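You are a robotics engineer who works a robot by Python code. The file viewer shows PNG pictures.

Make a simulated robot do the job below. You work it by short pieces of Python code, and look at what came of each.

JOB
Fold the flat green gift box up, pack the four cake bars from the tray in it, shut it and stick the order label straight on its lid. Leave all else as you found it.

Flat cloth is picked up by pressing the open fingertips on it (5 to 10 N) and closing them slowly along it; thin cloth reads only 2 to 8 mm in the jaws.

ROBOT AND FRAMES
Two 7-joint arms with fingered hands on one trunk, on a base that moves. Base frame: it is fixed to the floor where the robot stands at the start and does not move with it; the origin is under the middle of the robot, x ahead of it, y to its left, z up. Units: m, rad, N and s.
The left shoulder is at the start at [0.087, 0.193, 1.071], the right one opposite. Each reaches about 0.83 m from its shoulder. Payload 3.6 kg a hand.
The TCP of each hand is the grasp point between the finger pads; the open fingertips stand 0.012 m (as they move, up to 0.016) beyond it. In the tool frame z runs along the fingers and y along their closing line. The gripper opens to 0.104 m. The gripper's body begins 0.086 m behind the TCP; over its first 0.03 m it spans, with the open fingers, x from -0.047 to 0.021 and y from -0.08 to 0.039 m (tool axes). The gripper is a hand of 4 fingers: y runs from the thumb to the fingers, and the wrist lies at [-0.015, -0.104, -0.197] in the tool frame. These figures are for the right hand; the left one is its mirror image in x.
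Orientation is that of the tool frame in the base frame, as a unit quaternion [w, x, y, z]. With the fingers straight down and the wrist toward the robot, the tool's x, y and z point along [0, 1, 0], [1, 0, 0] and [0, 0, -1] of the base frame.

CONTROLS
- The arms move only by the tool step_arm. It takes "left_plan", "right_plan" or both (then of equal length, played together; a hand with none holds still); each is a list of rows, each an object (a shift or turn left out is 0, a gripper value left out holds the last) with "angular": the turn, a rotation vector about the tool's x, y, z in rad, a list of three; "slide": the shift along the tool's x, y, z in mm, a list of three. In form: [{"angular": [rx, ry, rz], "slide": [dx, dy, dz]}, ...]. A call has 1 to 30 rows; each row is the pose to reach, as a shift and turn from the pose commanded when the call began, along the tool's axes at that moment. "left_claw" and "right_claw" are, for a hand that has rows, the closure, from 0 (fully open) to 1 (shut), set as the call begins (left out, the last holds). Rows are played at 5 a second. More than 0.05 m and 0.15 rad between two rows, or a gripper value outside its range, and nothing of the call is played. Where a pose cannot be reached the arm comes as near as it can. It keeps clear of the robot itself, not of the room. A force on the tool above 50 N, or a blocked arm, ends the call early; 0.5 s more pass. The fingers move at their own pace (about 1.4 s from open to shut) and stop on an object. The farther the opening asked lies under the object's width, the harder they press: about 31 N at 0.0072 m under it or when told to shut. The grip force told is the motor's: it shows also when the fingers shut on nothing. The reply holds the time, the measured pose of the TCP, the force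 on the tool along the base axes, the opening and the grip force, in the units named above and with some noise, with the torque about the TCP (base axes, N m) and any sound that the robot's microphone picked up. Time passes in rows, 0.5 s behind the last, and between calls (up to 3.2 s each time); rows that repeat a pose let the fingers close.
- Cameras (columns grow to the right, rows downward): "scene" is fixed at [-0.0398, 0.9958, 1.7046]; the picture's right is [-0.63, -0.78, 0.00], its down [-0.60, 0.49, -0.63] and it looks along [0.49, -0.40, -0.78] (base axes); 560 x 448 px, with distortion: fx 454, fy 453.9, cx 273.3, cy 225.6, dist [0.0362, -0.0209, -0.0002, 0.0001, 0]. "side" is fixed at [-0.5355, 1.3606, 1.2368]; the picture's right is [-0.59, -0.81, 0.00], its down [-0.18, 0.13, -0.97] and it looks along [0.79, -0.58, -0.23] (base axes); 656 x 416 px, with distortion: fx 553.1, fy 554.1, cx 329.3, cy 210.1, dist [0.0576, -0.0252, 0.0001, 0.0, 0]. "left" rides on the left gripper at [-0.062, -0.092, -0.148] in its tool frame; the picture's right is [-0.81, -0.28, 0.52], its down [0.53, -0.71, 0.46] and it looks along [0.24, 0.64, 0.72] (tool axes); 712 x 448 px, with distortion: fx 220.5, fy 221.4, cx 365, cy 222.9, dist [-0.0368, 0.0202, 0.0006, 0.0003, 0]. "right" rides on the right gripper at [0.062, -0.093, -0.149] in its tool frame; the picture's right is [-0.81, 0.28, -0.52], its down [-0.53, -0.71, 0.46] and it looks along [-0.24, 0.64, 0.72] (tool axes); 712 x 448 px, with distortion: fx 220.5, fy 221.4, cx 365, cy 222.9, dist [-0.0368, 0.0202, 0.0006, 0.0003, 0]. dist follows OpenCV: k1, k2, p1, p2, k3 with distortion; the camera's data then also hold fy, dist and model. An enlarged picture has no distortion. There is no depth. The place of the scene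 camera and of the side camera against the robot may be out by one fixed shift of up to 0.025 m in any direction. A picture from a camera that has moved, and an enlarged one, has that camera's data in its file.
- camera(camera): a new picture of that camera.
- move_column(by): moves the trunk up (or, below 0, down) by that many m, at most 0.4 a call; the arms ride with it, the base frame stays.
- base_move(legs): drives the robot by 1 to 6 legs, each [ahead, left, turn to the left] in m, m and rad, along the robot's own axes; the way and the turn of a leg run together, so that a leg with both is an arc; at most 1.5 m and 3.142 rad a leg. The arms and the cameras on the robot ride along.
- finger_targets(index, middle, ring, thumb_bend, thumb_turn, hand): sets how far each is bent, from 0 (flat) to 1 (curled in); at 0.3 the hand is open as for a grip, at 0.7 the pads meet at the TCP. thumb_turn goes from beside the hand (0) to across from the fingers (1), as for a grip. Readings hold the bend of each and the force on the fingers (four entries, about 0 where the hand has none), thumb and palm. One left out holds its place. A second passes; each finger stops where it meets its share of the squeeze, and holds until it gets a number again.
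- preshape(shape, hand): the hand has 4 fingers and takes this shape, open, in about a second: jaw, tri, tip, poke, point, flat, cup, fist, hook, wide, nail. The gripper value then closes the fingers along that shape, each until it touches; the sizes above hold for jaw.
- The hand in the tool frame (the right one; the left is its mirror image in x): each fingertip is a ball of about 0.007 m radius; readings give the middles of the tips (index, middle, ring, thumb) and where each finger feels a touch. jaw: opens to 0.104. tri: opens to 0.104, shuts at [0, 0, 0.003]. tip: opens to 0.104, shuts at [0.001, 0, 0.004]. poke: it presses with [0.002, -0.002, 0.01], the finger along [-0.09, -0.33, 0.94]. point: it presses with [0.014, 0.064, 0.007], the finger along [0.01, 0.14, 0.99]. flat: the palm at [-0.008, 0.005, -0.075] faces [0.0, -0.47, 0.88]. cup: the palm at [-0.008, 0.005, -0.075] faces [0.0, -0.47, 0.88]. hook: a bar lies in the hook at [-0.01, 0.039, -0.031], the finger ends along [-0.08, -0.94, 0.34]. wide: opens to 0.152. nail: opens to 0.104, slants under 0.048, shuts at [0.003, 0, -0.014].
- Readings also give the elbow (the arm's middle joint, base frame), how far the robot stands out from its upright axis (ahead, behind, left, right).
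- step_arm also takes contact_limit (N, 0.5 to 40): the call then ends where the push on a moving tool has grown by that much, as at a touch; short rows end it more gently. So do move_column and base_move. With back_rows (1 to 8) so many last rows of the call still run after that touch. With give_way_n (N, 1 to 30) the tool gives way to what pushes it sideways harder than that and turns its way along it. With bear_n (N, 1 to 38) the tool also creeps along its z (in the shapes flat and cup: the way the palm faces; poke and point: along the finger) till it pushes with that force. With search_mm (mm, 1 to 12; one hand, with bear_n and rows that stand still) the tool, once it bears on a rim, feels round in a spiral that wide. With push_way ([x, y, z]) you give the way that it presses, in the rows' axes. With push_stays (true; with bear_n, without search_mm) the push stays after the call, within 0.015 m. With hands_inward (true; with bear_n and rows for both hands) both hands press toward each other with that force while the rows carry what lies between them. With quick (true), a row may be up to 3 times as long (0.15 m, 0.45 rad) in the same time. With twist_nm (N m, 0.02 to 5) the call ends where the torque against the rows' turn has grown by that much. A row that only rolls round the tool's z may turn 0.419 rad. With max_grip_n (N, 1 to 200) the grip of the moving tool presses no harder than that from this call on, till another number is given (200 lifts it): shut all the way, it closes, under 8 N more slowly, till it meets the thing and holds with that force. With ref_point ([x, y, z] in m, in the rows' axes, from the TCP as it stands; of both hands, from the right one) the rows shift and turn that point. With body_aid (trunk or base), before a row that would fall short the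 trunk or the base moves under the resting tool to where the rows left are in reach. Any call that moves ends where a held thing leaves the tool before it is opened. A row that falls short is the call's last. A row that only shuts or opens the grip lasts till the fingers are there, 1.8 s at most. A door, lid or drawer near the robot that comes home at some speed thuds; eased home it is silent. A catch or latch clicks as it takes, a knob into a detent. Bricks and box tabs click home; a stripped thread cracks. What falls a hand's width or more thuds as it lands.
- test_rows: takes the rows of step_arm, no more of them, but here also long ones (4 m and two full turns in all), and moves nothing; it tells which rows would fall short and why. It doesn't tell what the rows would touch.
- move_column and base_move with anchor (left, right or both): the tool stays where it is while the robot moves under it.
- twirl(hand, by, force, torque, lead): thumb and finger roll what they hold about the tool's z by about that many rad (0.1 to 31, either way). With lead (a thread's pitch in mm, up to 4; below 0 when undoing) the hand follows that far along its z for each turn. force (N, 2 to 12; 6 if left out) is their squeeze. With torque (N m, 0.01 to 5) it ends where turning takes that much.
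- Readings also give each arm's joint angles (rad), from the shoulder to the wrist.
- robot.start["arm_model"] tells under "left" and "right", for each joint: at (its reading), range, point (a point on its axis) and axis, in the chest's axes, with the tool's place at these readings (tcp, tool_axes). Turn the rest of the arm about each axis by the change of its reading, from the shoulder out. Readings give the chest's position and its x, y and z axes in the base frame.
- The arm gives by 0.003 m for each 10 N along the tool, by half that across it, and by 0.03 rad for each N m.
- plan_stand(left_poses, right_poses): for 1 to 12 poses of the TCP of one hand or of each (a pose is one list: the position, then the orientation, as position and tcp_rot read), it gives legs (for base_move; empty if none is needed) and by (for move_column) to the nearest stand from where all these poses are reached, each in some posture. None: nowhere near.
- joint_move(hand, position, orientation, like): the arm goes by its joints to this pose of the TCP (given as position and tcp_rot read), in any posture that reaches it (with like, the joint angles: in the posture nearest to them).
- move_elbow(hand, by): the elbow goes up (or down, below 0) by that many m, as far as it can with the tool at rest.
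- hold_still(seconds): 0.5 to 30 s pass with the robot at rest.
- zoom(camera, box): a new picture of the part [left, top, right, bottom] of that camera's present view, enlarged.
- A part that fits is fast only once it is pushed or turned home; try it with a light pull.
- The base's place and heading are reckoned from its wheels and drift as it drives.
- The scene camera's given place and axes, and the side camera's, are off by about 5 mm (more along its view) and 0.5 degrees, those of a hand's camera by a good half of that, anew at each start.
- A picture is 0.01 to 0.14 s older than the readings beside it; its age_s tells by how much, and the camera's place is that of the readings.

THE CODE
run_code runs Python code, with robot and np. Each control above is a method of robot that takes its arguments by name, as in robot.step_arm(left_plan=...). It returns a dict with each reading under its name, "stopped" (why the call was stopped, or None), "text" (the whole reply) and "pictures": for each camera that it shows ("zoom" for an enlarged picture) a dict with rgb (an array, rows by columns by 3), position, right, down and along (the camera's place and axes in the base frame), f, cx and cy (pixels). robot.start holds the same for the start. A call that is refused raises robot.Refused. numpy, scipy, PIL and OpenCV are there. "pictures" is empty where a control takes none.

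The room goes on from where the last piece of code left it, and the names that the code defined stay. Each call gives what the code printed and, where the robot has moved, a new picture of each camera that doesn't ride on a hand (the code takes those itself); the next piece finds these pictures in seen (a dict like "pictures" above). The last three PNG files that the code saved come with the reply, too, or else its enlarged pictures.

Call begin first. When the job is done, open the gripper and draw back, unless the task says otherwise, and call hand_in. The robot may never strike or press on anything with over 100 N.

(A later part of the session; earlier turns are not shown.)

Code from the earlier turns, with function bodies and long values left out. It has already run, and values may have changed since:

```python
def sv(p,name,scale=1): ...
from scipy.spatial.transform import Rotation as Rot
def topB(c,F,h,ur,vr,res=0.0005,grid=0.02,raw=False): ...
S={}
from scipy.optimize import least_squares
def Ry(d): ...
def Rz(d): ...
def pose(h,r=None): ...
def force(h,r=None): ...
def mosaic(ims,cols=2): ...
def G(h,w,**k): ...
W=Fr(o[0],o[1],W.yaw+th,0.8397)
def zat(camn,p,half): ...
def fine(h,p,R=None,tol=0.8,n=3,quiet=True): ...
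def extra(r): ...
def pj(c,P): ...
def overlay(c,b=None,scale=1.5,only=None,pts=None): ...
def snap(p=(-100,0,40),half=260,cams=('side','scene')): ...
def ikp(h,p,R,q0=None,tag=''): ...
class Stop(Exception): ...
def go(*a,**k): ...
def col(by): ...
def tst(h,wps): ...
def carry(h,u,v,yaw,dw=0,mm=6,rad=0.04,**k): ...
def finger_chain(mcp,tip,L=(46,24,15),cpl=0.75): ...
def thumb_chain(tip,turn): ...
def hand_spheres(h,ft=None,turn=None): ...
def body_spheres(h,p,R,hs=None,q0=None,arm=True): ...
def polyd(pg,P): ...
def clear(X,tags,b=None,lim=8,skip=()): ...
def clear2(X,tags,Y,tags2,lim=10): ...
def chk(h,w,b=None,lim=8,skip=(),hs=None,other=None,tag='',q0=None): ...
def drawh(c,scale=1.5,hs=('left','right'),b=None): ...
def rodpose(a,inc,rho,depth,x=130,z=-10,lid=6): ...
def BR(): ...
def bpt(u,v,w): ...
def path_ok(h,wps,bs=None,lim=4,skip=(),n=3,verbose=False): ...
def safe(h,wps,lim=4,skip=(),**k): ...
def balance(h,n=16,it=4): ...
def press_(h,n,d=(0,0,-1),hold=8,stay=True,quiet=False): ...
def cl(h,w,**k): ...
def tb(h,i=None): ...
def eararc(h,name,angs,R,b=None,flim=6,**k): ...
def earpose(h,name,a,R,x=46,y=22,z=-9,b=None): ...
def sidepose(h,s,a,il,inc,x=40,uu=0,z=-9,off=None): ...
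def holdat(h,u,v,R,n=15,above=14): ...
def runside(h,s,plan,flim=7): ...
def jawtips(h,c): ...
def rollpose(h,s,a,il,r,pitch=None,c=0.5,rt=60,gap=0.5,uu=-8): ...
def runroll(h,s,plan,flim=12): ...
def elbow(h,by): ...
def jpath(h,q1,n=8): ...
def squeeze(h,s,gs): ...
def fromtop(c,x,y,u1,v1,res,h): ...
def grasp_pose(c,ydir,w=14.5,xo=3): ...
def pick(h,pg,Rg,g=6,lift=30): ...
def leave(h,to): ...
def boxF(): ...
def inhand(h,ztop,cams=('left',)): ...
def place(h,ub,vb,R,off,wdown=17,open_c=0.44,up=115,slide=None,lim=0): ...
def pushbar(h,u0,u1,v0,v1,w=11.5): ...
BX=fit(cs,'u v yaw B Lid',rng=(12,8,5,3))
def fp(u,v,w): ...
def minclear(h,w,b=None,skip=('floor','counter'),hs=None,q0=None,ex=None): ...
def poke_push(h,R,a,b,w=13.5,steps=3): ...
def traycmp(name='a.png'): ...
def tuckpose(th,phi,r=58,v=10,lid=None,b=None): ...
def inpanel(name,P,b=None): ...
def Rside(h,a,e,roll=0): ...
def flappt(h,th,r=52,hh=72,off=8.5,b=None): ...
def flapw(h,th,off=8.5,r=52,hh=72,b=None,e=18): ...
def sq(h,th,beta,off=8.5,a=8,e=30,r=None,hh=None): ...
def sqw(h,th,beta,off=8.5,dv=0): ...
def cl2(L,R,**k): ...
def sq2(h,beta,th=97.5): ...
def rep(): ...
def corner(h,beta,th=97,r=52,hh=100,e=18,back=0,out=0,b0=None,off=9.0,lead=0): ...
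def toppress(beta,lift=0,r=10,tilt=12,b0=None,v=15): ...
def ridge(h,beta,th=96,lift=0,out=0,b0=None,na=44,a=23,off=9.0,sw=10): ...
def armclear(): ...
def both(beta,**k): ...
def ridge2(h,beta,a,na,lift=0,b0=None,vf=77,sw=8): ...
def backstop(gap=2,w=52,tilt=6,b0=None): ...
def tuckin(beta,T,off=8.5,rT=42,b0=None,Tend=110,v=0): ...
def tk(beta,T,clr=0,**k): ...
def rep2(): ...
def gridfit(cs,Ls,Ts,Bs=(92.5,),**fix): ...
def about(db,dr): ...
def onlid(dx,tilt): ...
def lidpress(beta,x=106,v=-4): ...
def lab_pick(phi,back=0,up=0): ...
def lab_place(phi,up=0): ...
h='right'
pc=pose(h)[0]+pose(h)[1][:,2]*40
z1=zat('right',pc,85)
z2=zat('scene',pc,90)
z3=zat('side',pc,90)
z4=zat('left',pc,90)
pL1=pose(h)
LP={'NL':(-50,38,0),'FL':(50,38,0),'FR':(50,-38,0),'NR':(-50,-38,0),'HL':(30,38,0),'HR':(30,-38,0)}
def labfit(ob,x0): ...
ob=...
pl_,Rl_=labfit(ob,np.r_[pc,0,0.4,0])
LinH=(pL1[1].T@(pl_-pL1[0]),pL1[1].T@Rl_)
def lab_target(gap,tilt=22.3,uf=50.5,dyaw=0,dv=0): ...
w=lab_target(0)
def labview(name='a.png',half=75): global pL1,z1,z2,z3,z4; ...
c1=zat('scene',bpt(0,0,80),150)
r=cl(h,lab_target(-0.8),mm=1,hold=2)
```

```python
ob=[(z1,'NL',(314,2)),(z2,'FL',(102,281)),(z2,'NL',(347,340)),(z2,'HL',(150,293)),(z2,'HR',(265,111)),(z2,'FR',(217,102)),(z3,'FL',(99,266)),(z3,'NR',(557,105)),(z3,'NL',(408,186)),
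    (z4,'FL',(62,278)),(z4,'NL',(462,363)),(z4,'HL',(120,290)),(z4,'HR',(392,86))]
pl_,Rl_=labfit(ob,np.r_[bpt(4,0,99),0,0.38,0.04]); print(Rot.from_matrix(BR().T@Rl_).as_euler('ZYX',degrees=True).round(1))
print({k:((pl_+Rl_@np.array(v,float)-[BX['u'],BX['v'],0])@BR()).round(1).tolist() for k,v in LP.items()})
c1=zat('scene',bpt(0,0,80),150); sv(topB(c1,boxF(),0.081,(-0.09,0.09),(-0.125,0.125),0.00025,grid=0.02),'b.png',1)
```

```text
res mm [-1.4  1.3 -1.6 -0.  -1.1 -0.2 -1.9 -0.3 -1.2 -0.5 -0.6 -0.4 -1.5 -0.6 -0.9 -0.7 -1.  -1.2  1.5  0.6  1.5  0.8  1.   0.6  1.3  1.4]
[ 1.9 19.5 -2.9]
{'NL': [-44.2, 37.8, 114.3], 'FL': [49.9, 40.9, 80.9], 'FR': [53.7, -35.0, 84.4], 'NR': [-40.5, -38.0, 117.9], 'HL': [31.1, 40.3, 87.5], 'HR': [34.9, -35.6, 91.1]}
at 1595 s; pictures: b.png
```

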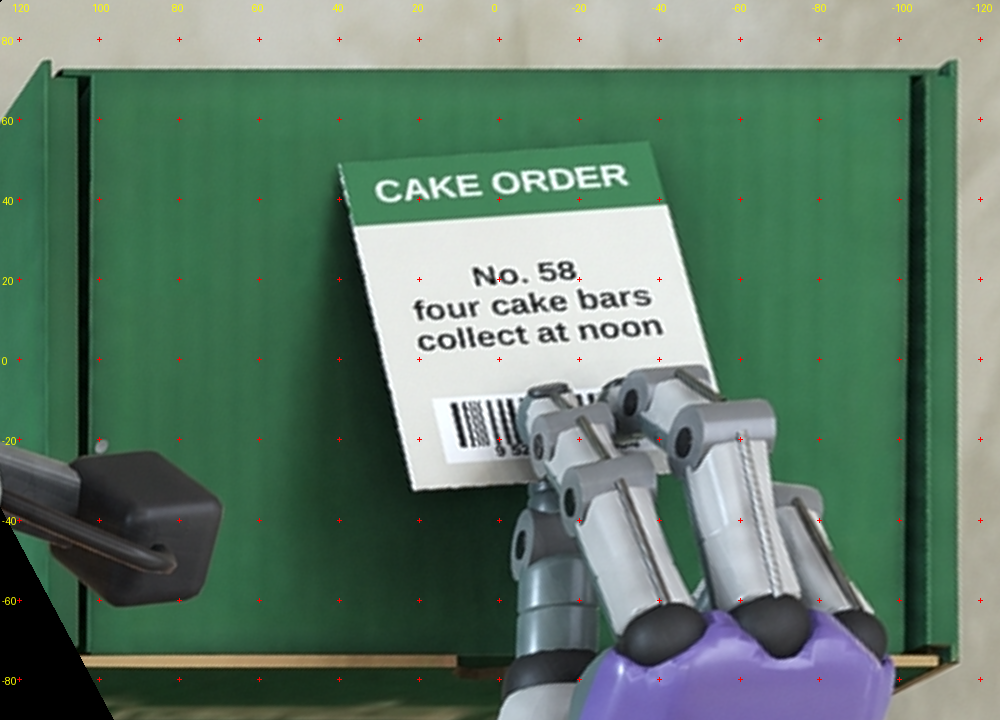

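```python
LinH=(pL1[1].T@(pl_-pL1[0]),pL1[1].T@Rl_)
p,R=pose(h); r=cl(h,(p+[0,0,7],R),mm=1,hold=2); print(extra(r),S['right_finger forces'],force(h).round(1),S.get('right_touch'))
labview()
```

```text
[3.3, 2.3, 0.0, 0.1, 5.5, 0.1] [ 0.4 -0.   0.1] [[0.0079, 0.0, 0.003], [-0.0087, 0.001, 0.0031], None, [0.0014, -0.0005, 0.0033]]
label by hand pose [[-42.9, 35.9, 121.9], [51.3, 39.0, 88.5], [55.1, -36.9, 92.0], [-39.1, -39.9, 125.5]]
at 1597 s; pictures: scene, side, a.png
```

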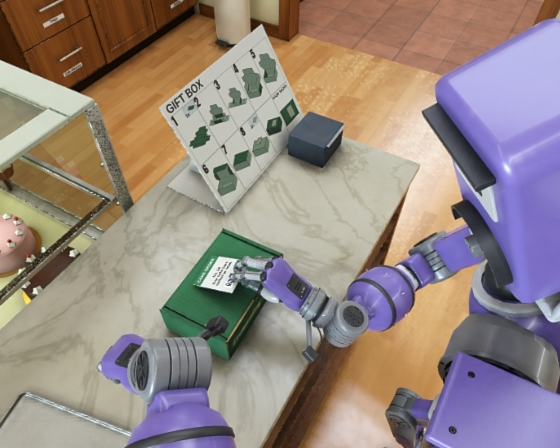

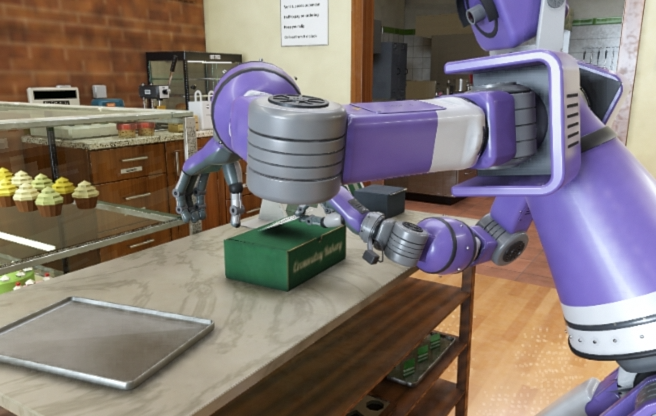

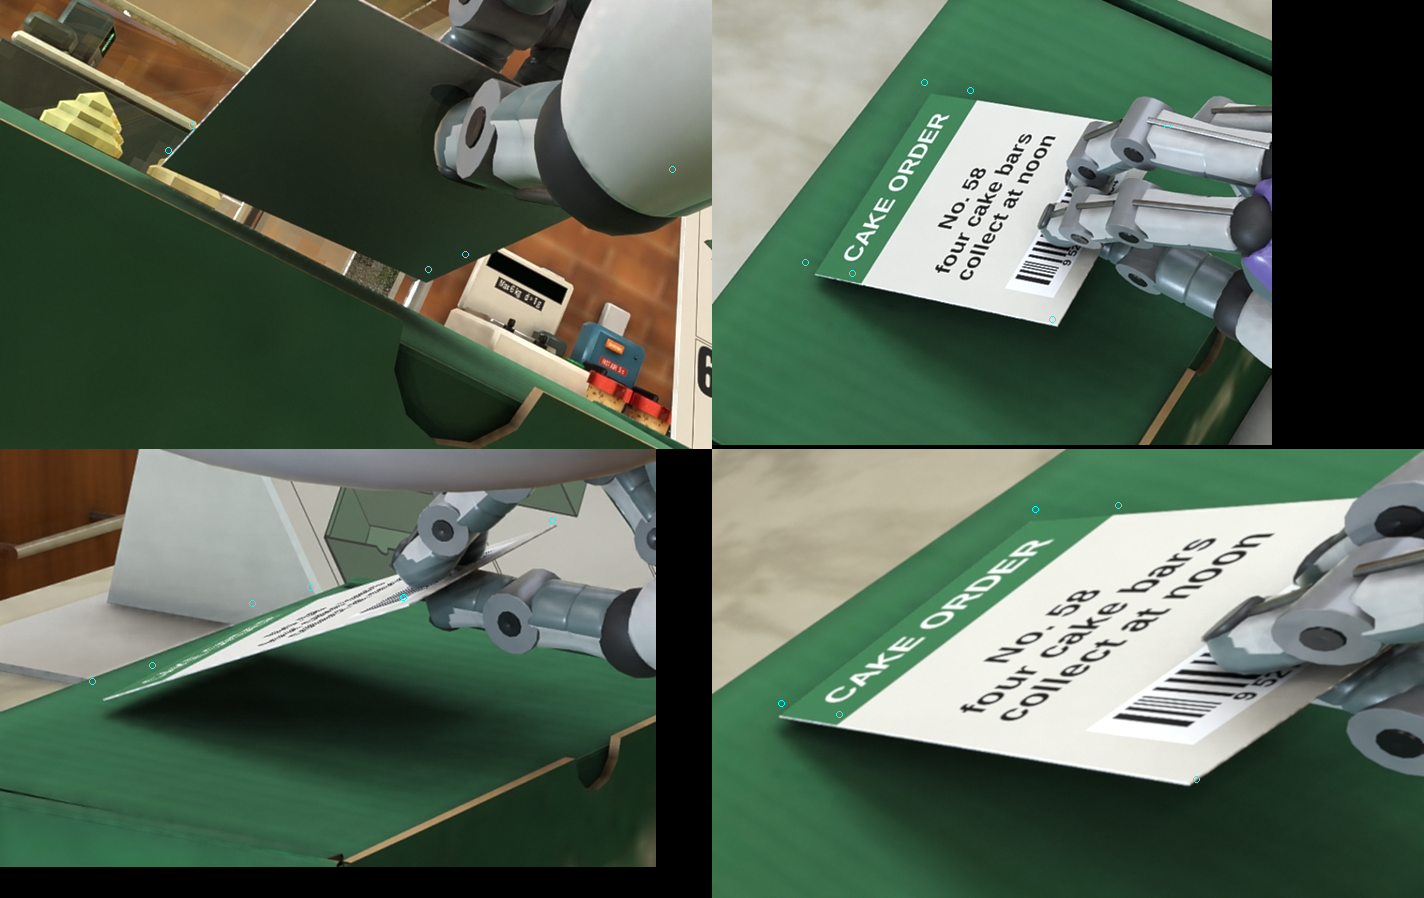

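```python
ob=[(z1,'FL',(163,166)),(z1,'FR',(427,282)),(z2,'FL',(103,275)),(z2,'NL',(346,326)),(z2,'HL',(150,285)),(z2,'HR',(265,101)),(z2,'FR',(219,94)),(z3,'FL',(104,252)),(z3,'NR',(556,78)),(z3,'NL',(408,158)),
    (z4,'FL',(67,268)),(z4,'NL',(477,337)),(z4,'HL',(125,277)),(z4,'HR',(402,68))]
pl_,Rl_=labfit(ob,np.r_[bpt(4,0,103),0,0.38,0.04]); print(Rot.from_matrix(BR().T@Rl_).as_euler('ZYX',degrees=True).round(1))
print({k:((pl_+Rl_@np.array(v,float)-[BX['u'],BX['v'],0])@BR()).round(1).tolist() for k,v in LP.items()})
LinH=(pL1[1].T@(pl_-pL1[0]),pL1[1].T@Rl_)
w=lab_target(0,tilt=21.8); chk(h,w,lim=25)
G(h,lab_target(7,tilt=21.8),mm=2,rad=0.015,quiet=True,hold=1); fine(h,*lab_target(4.5,tilt=21.8),tol=0.7); armclear()
labview(); c1=zat('scene',bpt(0,0,80),150); sv(topB(c1,boxF(),0.0855,(-0.09,0.09),(-0.125,0.125),0.00025,grid=0.02),'b.png',1)
```

```text
res mm [-1.4 -0.  -1.4  0.1 -1.3 -0.8 -1.2 -0.1 -1.5 -0.8 -1.  -0.7 -0.9 -0.9 -1.8 -0.5 -0.8 -0.3 -1.  -0.3  1.8  0.3  1.1  1.1  1.4  0.7  1.5  1. ]
[ 1.7 21.1 -3.4]
{'NL': [-43.6, 36.6, 120.1], 'FL': [49.7, 39.4, 84.1], 'FR': [53.6, -36.3, 88.3], 'NR': [-39.7, -39.1, 124.4], 'HL': [31.0, 38.9, 91.3], 'HR': [34.9, -36.9, 95.5]}
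 r [-32.  28. 115.]  {'F': (21.1, 'thumb1'), 'Lid': (14.6, 'thumb2'), 'T': (18.8, 'thumb2')}
     [('l', [-355.0, 485.0, 324.0], {}), ('r', [-349.0, -258.0, 44.0], {'counter': (42.3, 'forearm')})]
label by hand pose [[-42.2, 35.8, 123.9], [50.8, 36.3, 87.0], [51.3, -39.7, 87.3], [-41.7, -40.2, 124.1]]
at 1601 s; pictures: scene, side, a.png, b.png
```

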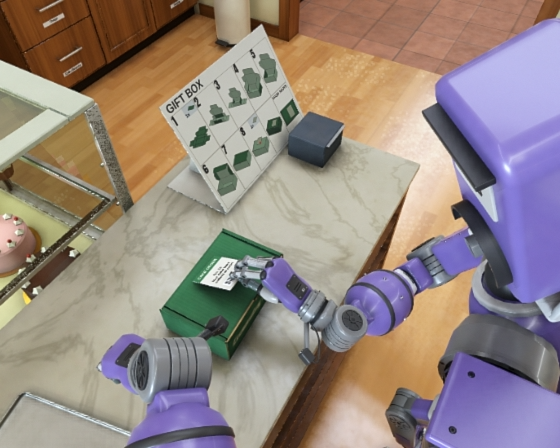

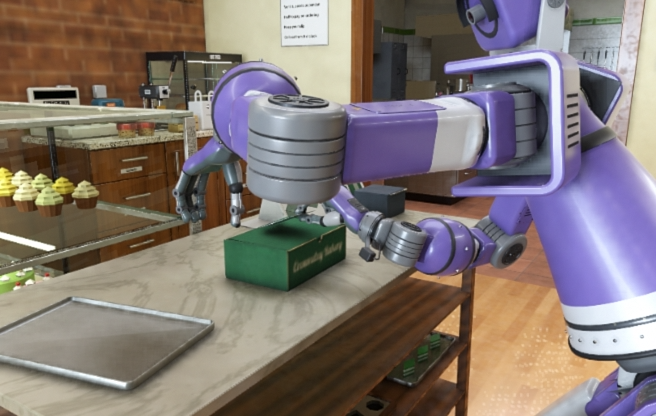

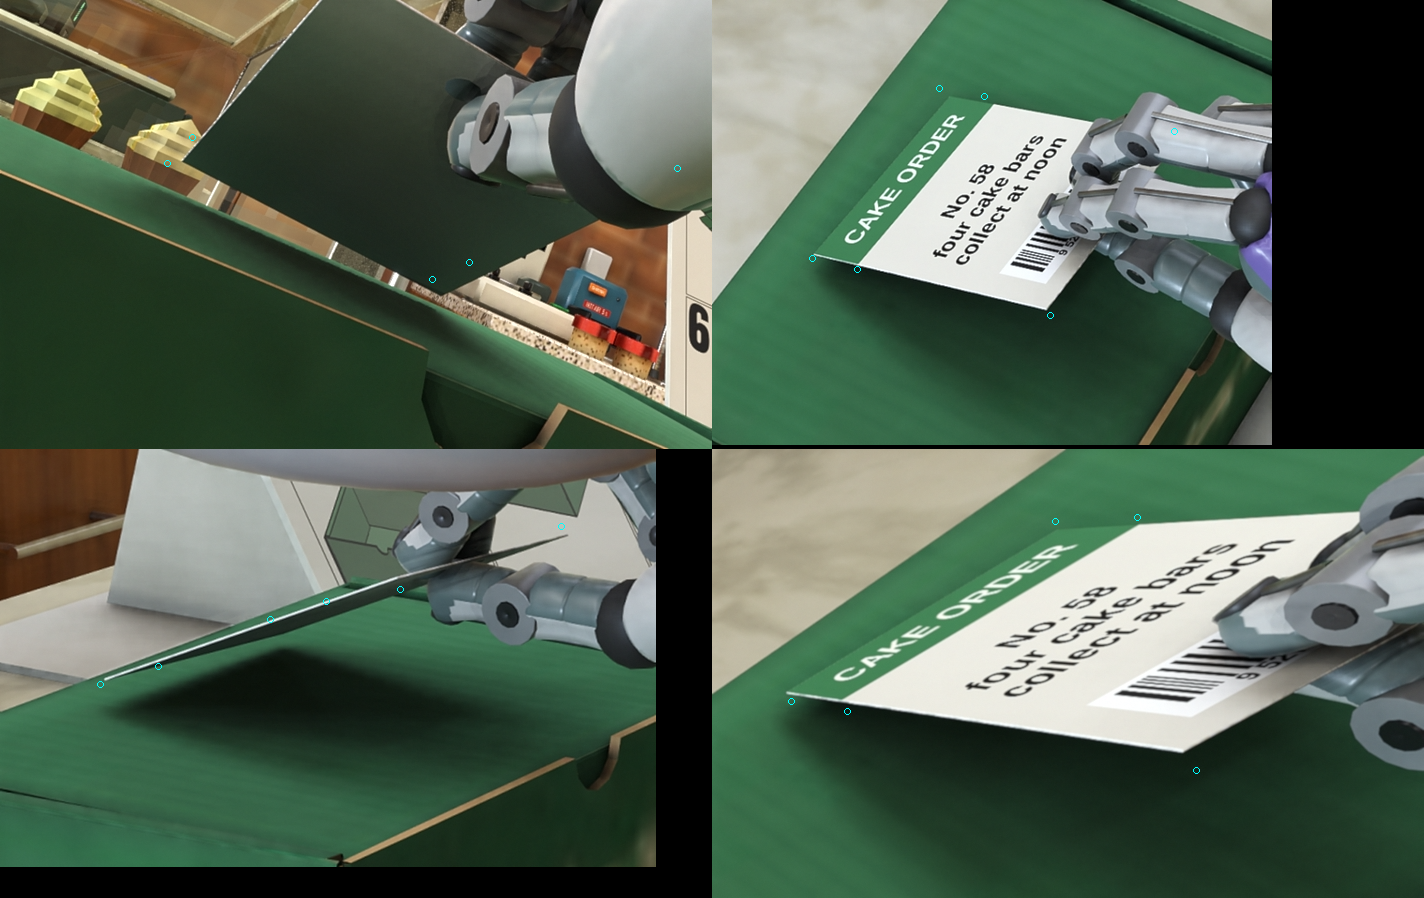

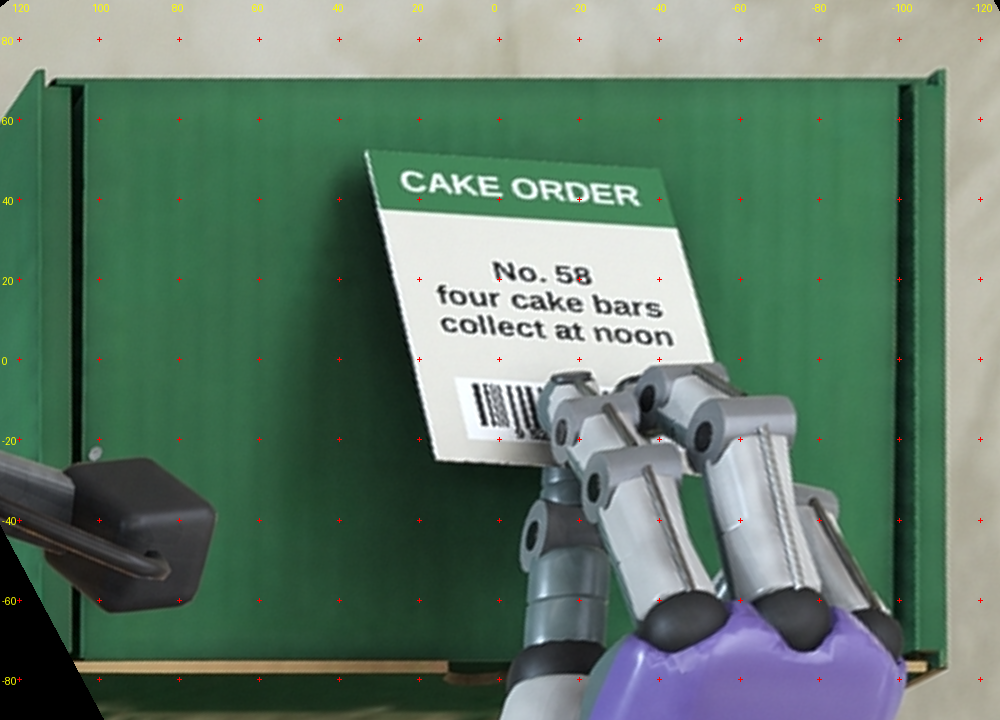

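```python
print(np.array(S['right_fingertips'])*1000)
RA=np.array([[-0.018,1,0.001],[-0.053,-0.002,0.999],[0.998,0.018,0.053]]); RA=Rot.from_matrix(RA).as_matrix()
LinH=((LinH[0]+np.array([0.7,-0.3,41.6]))/2,Rot.from_matrix(np.array([LinH[1],RA])).mean().as_matrix())
G(h,lab_target(5,tilt=21.8),mm=2,rad=0.015,quiet=True,hold=1); fine(h,*lab_target(3,tilt=21.8),tol=0.7); cl(h,lab_target(1.2,tilt=21.8),mm=1,hold=1)
r=G(h,(None,None),c=0.9,hold=5,quiet=True); print(extra(r),S['right_opening'],S['right_finger forces'],tb(h).tolist())
labview(); c1=zat('scene',bpt(0,0,80),150); sv(topB(c1,boxF(),0.081,(-0.09,0.09),(-0.125,0.125),0.00025,grid=0.02),'b.png',1)
```

```text
[[  9.2   5.5   3.6]
 [ -7.4   5.6   4.1]
 [-24.9  -4.4 -65.3]
 [ -0.1  -6.4   2.6]]
 0.0092 [0.1, 0.1, 0.1, 0.0, 0.0, 0.1] [[-27.2, 6.9, 125.1], [-26.7, -11.7, 125.8], [-89.3, -26.5, 126.3], [-36.3, -1.4, 102.0]]
label by hand pose [[-42.4, 37.5, 119.4], [50.5, 37.5, 82.5], [50.5, -38.5, 82.5], [-42.4, -38.5, 119.3]]
at 1606 s; pictures: scene, side, a.png, b.png
```

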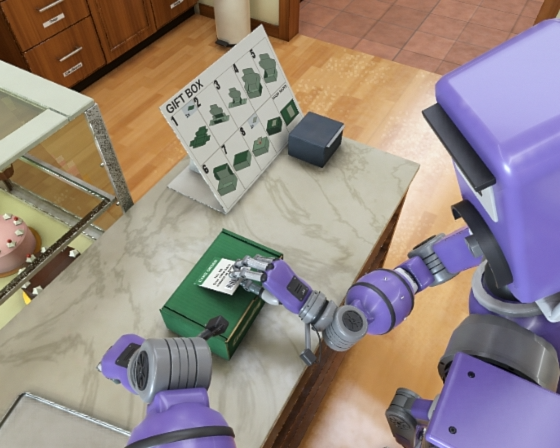

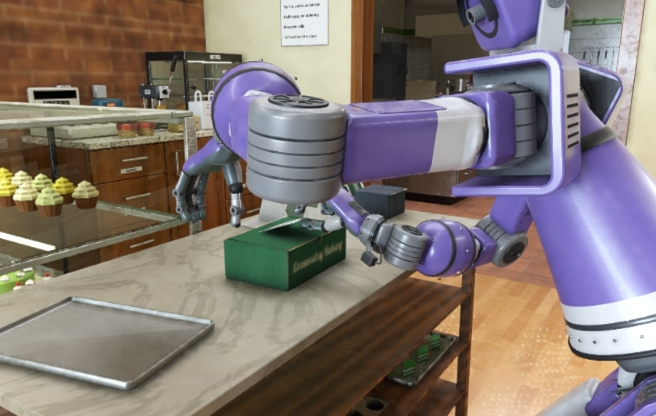

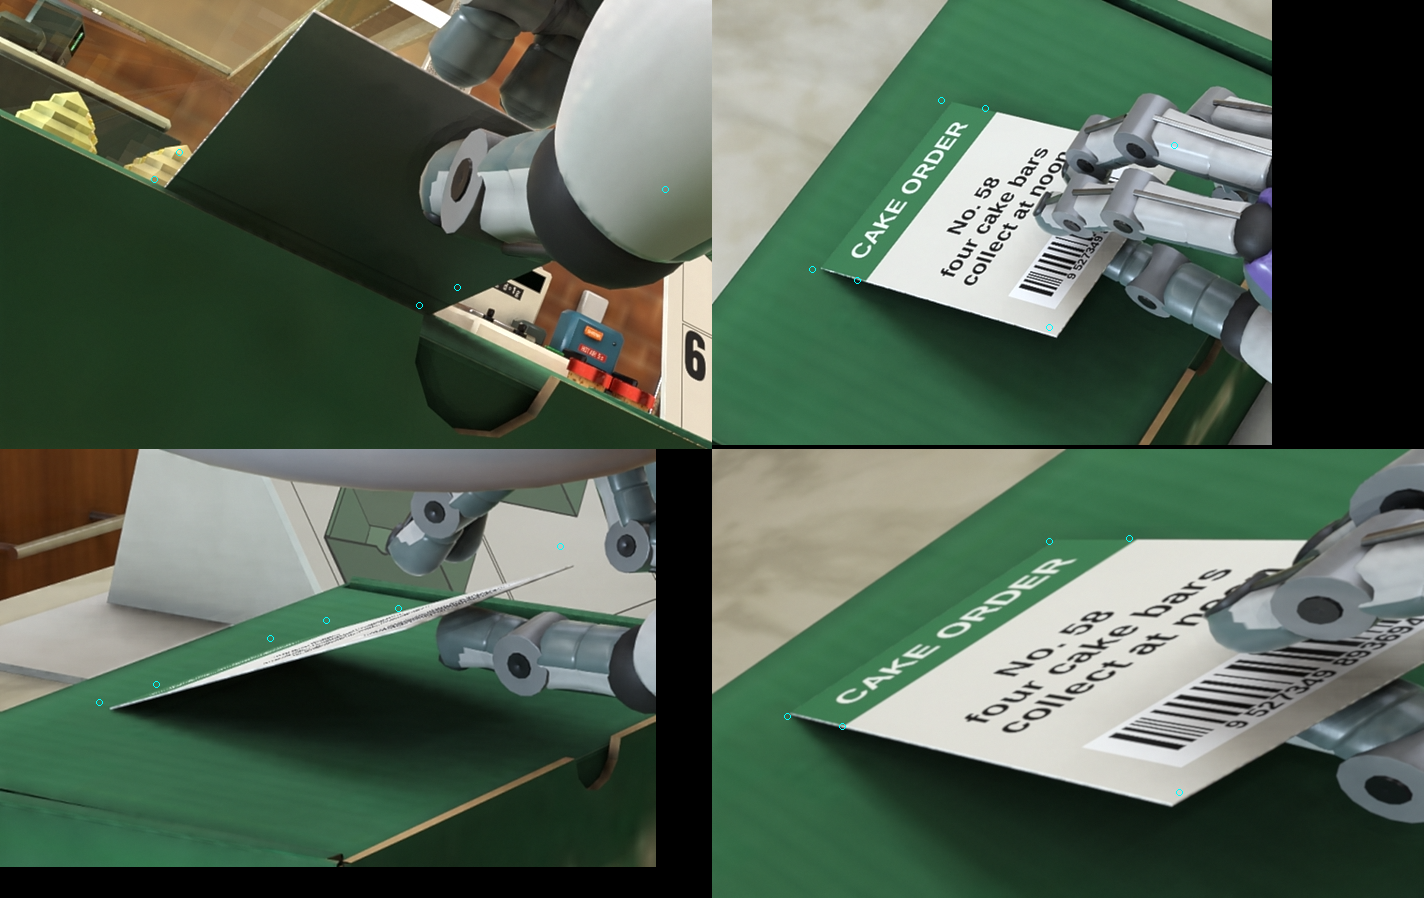

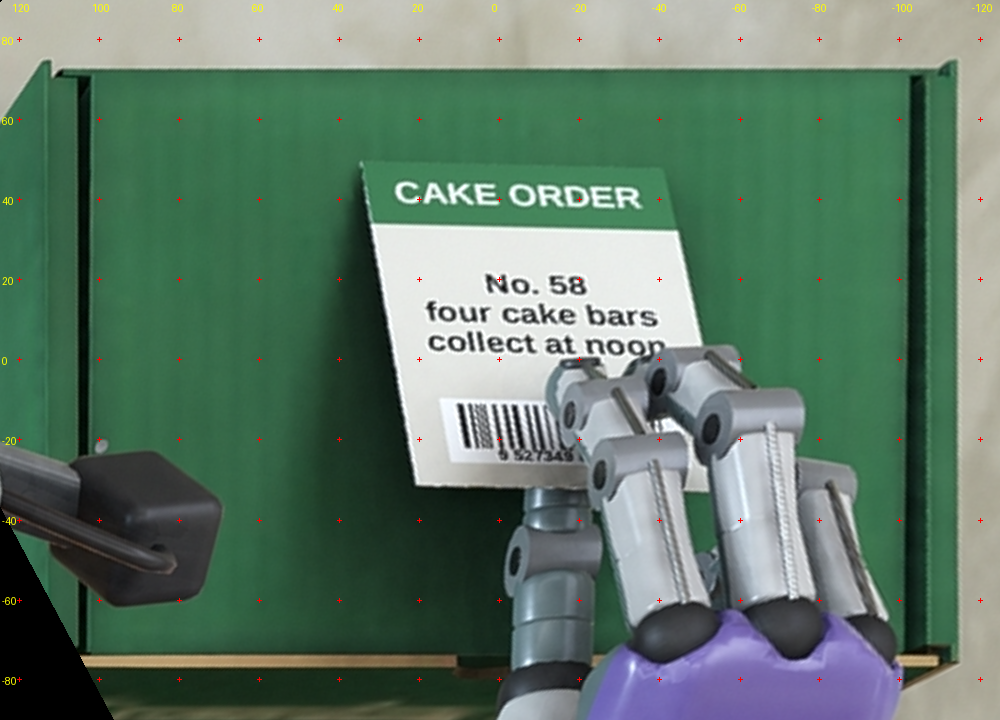

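```python
print(BX)
print(pose('right'), pose('left'))
```

```text
{'u': 2.473450665340775, 'v': 31.554725235134914, 'yaw': 2.713058867636043, 'F': 90.37431925483307, 'FL': 90, 'FR': 90, 'B': 91, 'BL': 90, 'BR': 90, 'Lid': 89, 'DL': 90, 'DR': 90, 'T': 90, 'SL': 89.40927885458501, 'SR': 90, 'IL': 180, 'IR': 180}
(array([-32.33721338,  27.89540819, 115.5       ]), array([[-0.03773288,  0.33149737,  0.94270129],
       [ 0.99857122, -0.02321285,  0.04813186],
       [ 0.03783837,  0.94317054, -0.33014784]])) (array([-39.32957258, 277.8850218 , 167.9       ]), array([[-0.00050422,  0.99999265, -0.00379964],
       [ 0.9999871 ,  0.00048501, -0.00505607],
       [-0.00505419, -0.00380214, -0.99998   ]]))
at 1606 s; pictures: none, as the robot has not moved
```

```python
labview('a.png')
t=topB(zat('scene',bpt(0,0,80),150),boxF(),0.081,(-0.09,0.09),(-0.125,0.125),0.00025,grid=0.02)
sv(t,'b.png',1)
print(tb('right')); print(armclear())
```

```text
label by hand pose [[-42.4, 37.5, 119.4], [50.5, 37.5, 82.5], [50.5, -38.5, 82.5], [-42.4, -38.5, 119.3]]
[[-27.2   6.9 125.1]
 [-26.7 -11.7 125.8]
 [-89.3 -26.5 126.3]
 [-36.3  -1.4 102. ]]
     [('l', [-355.0, 485.0, 324.0], {}), ('r', [-350.0, -263.0, 41.0], {'counter': (39.6, 'forearm')})]
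None
at 1606 s; pictures: a.png, b.png
```

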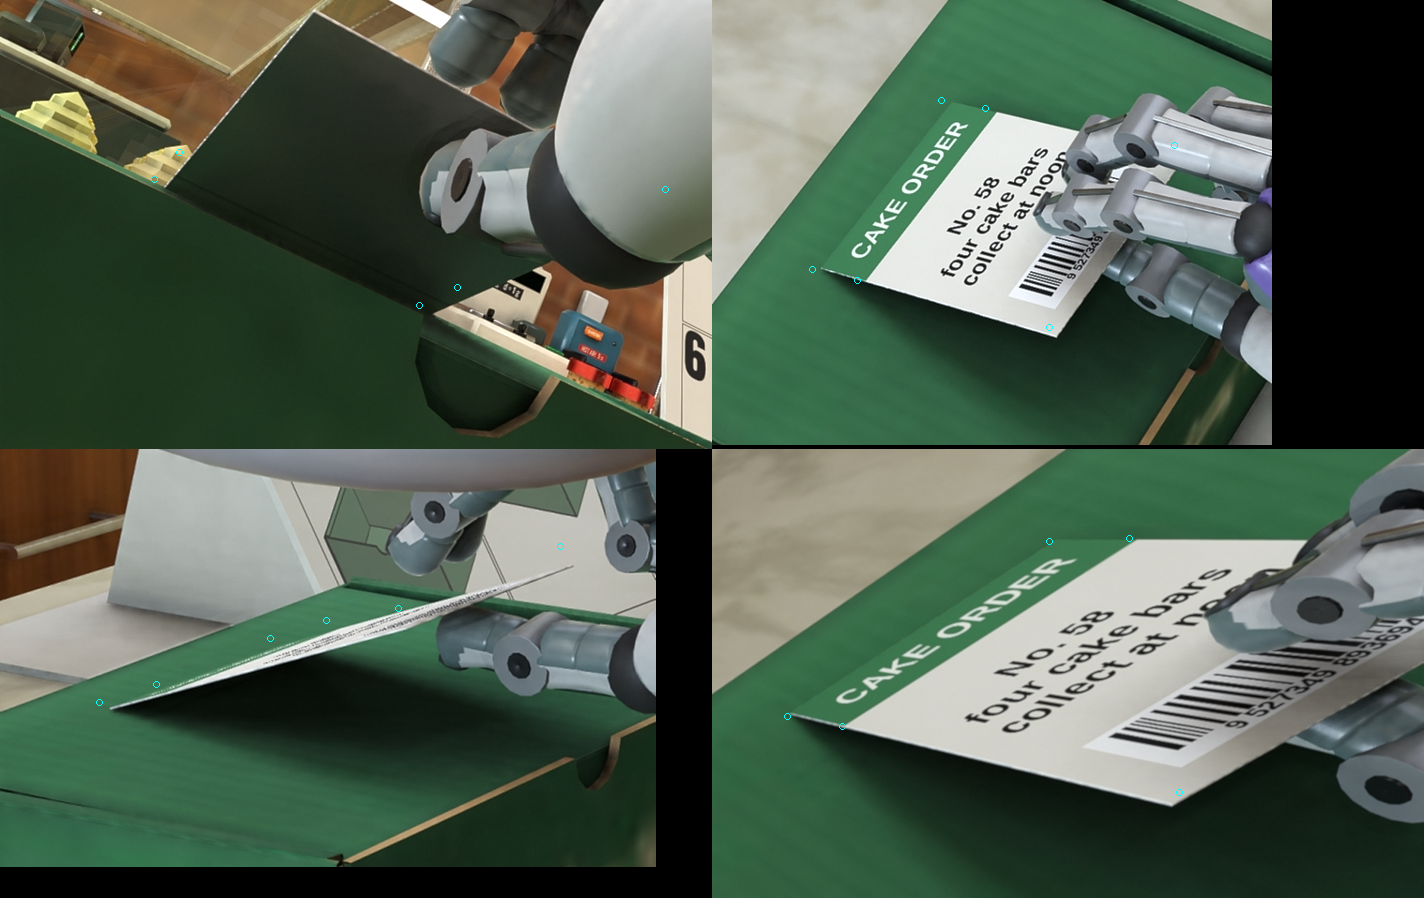

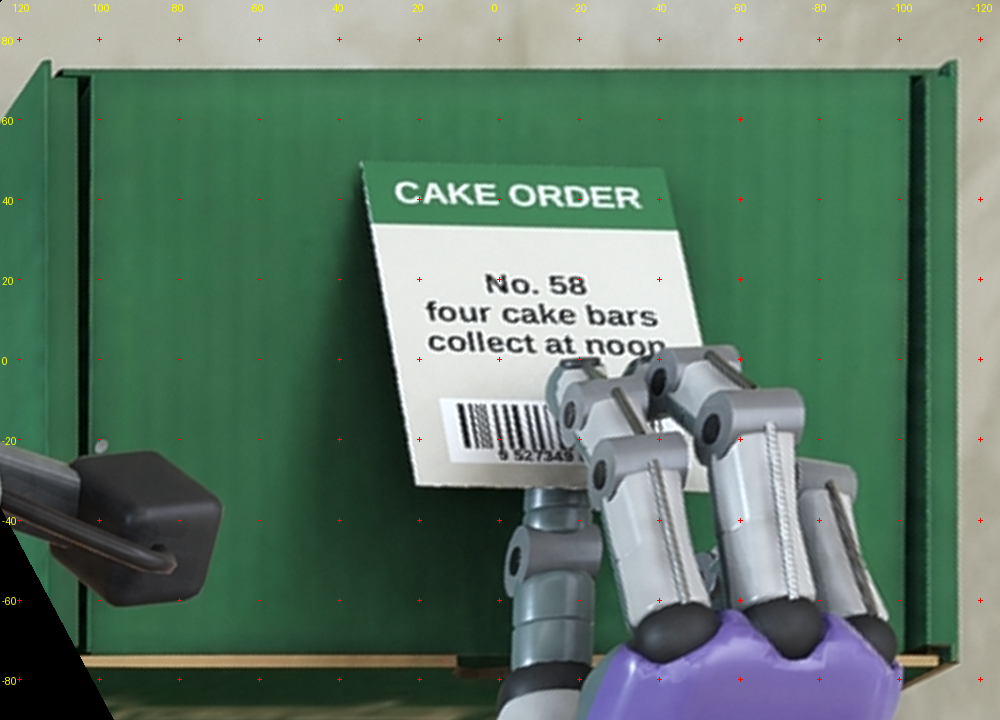

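```python
def lidtop(name='b.png'):
    t=topB(zat('scene',bpt(0,0,80),150),boxF(),0.081,(-0.09,0.09),(-0.125,0.125),0.00025,grid=0.02)
    sv(t,name,1); return t
p,R=pose('right')
d=BR()@np.array([-6,-1.5,-1.5])
cl('right',(p+d,R),mm=2)
print(tb('right'),force('right') )
labview('a.png'); lidtop();
```

```text
[[-33.    4.3 123.1]
 [-32.5 -14.3 123.8]
 [-95.2 -29.1 124.3]
 [-42.1  -4.  100. ]] [-0.12894065 -0.05808881  0.        ]
label by hand pose [[-48.2, 34.9, 117.4], [44.7, 34.9, 80.5], [44.7, -41.1, 80.5], [-48.3, -41.1, 117.3]]
at 1607 s; pictures: scene, side, a.png, b.png
```

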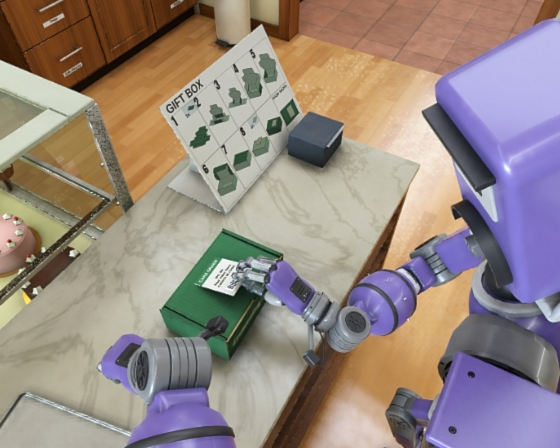

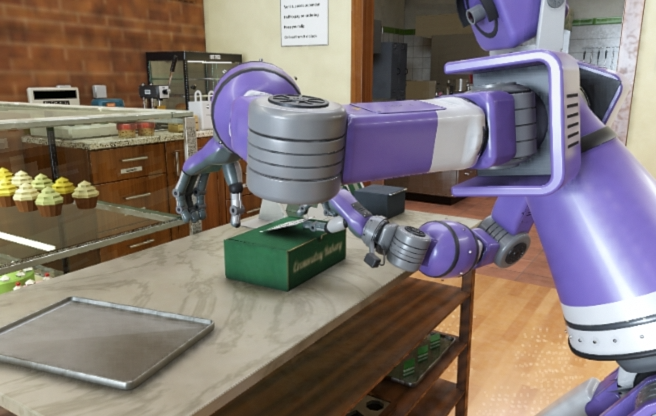

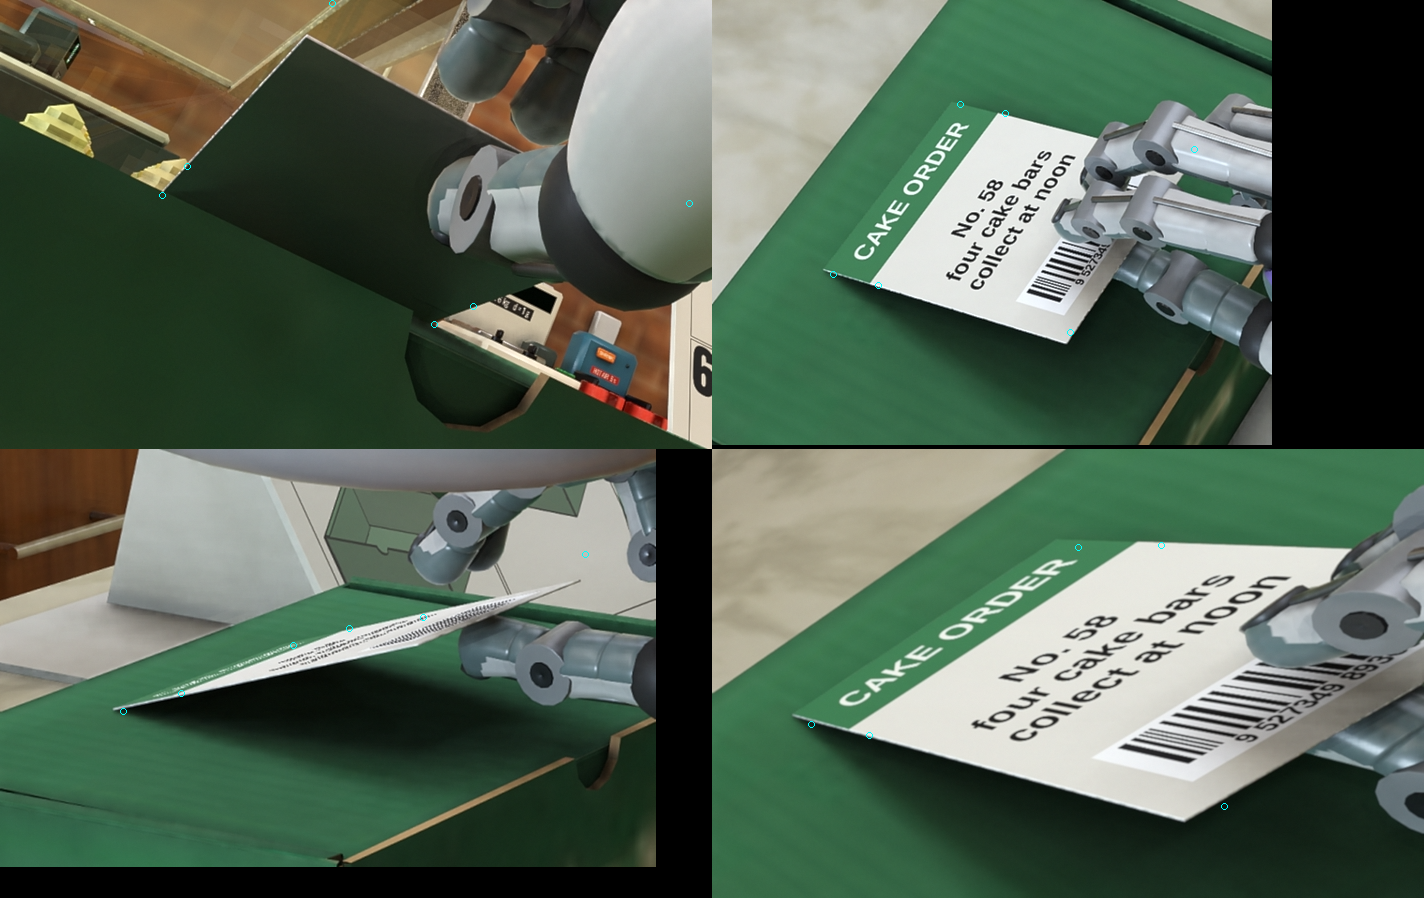

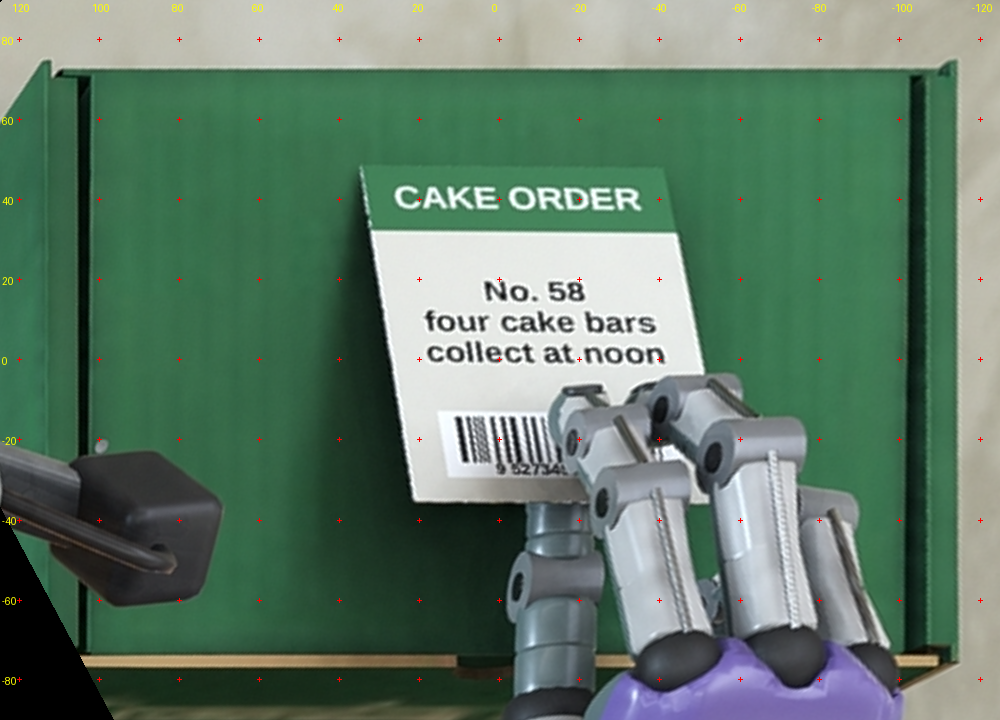

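```python
p,R=pose('right')
d=BR()@np.array([-7,0,-2.0])
cl('right',(p+d,R),mm=2)
print(tb('right'),force('right') )
labview('a.png'); lidtop();
```

```text
[[ -40.     4.   121.7]
 [ -39.4  -14.5  122.4]
 [-102.1  -29.4  122.9]
 [ -49.1   -4.2   98.6]] [-0.19692932  0.60927731  0.4       ]
label by hand pose [[-55.2, 34.7, 116.0], [37.8, 34.7, 79.1], [37.7, -41.3, 79.1], [-55.2, -41.3, 115.9]]
at 1609 s; pictures: scene, side, a.png, b.png
```

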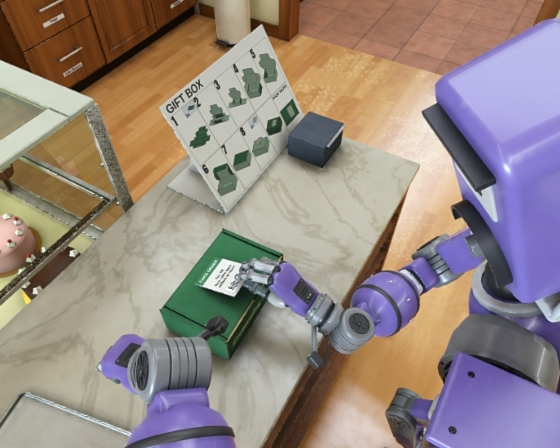

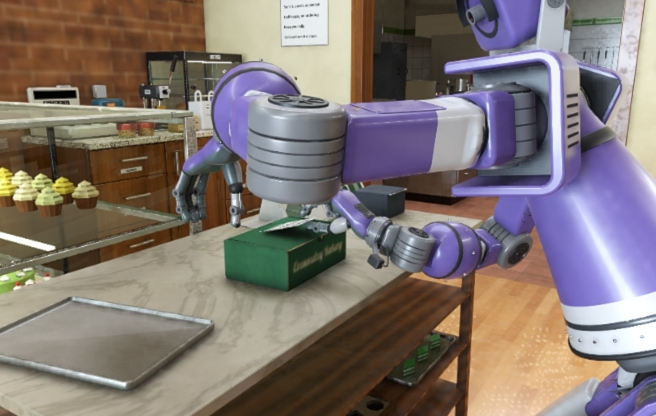

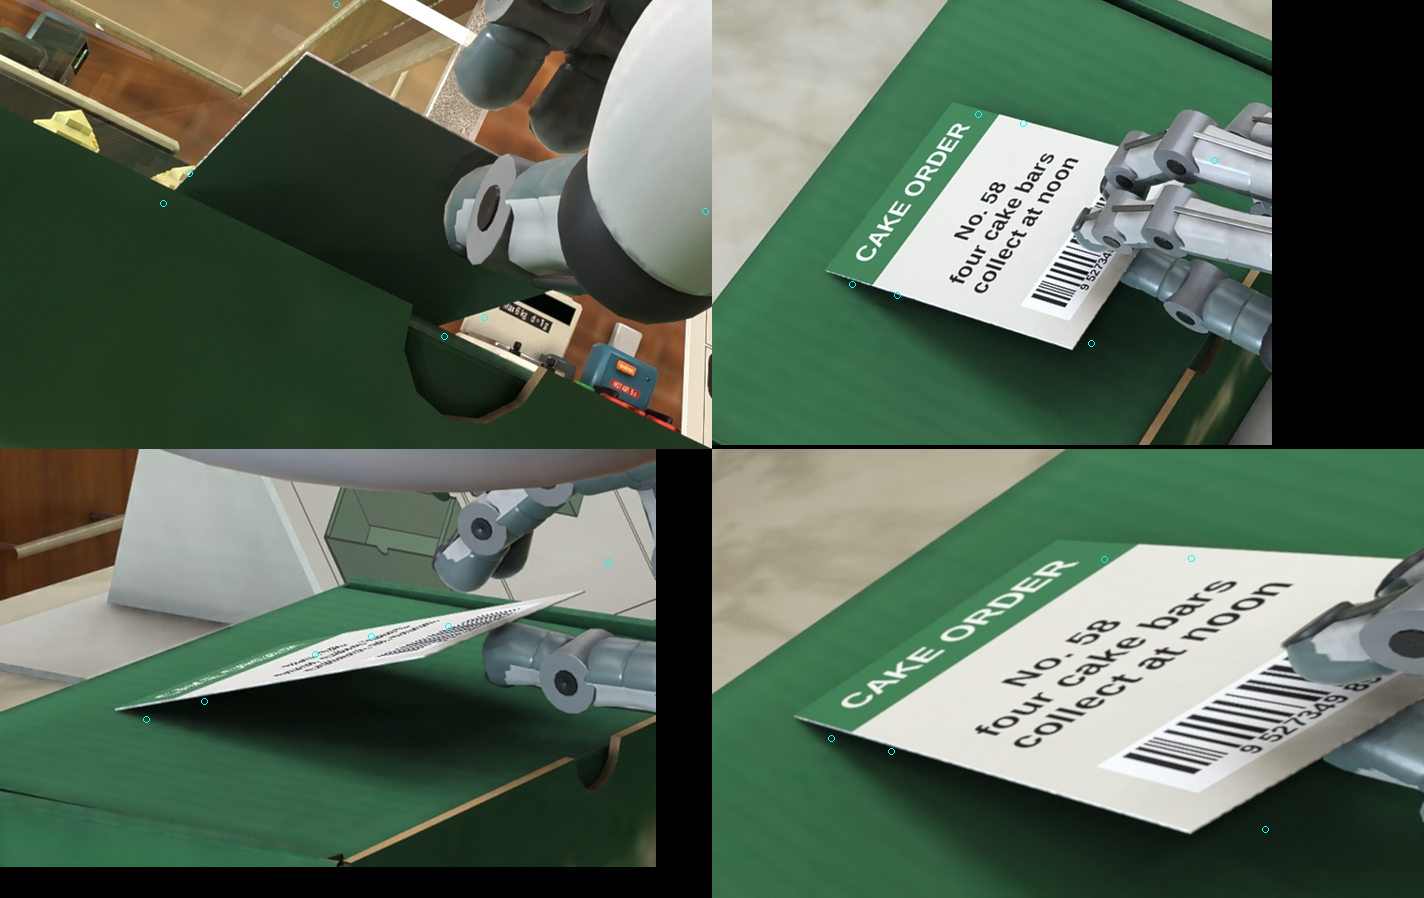

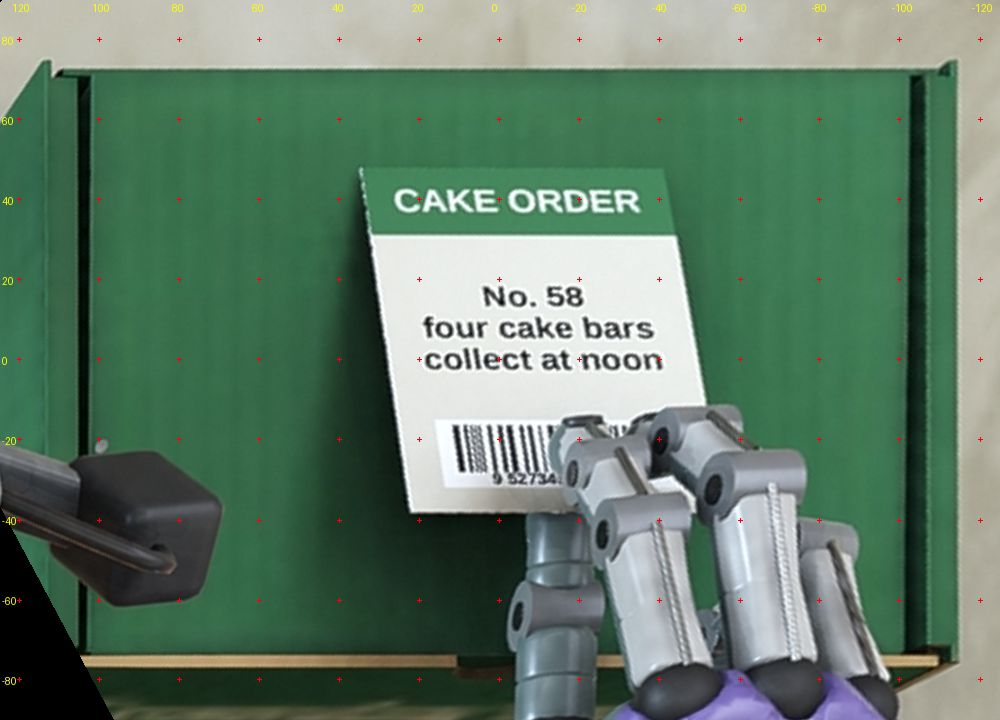

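```python
p,R=pose('right')
d=BR()@np.array([-5,0,-3.0])
cl('right',(p+d,R),mm=1.5)
print(tb('right'),force('right') )
labview('a.png'); lidtop();
```

```text
[[ -45.4    4.1  117.1]
 [ -44.9  -14.5  117.8]
 [-107.6  -29.3  118.3]
 [ -54.5   -4.2   94. ]] [ 0.10627775  0.28054418 -0.8       ]
label by hand pose [[-60.6, 34.7, 111.4], [32.3, 34.7, 74.5], [32.3, -41.3, 74.5], [-60.7, -41.3, 111.3]]
at 1610 s; pictures: scene, side, a.png, b.png
```

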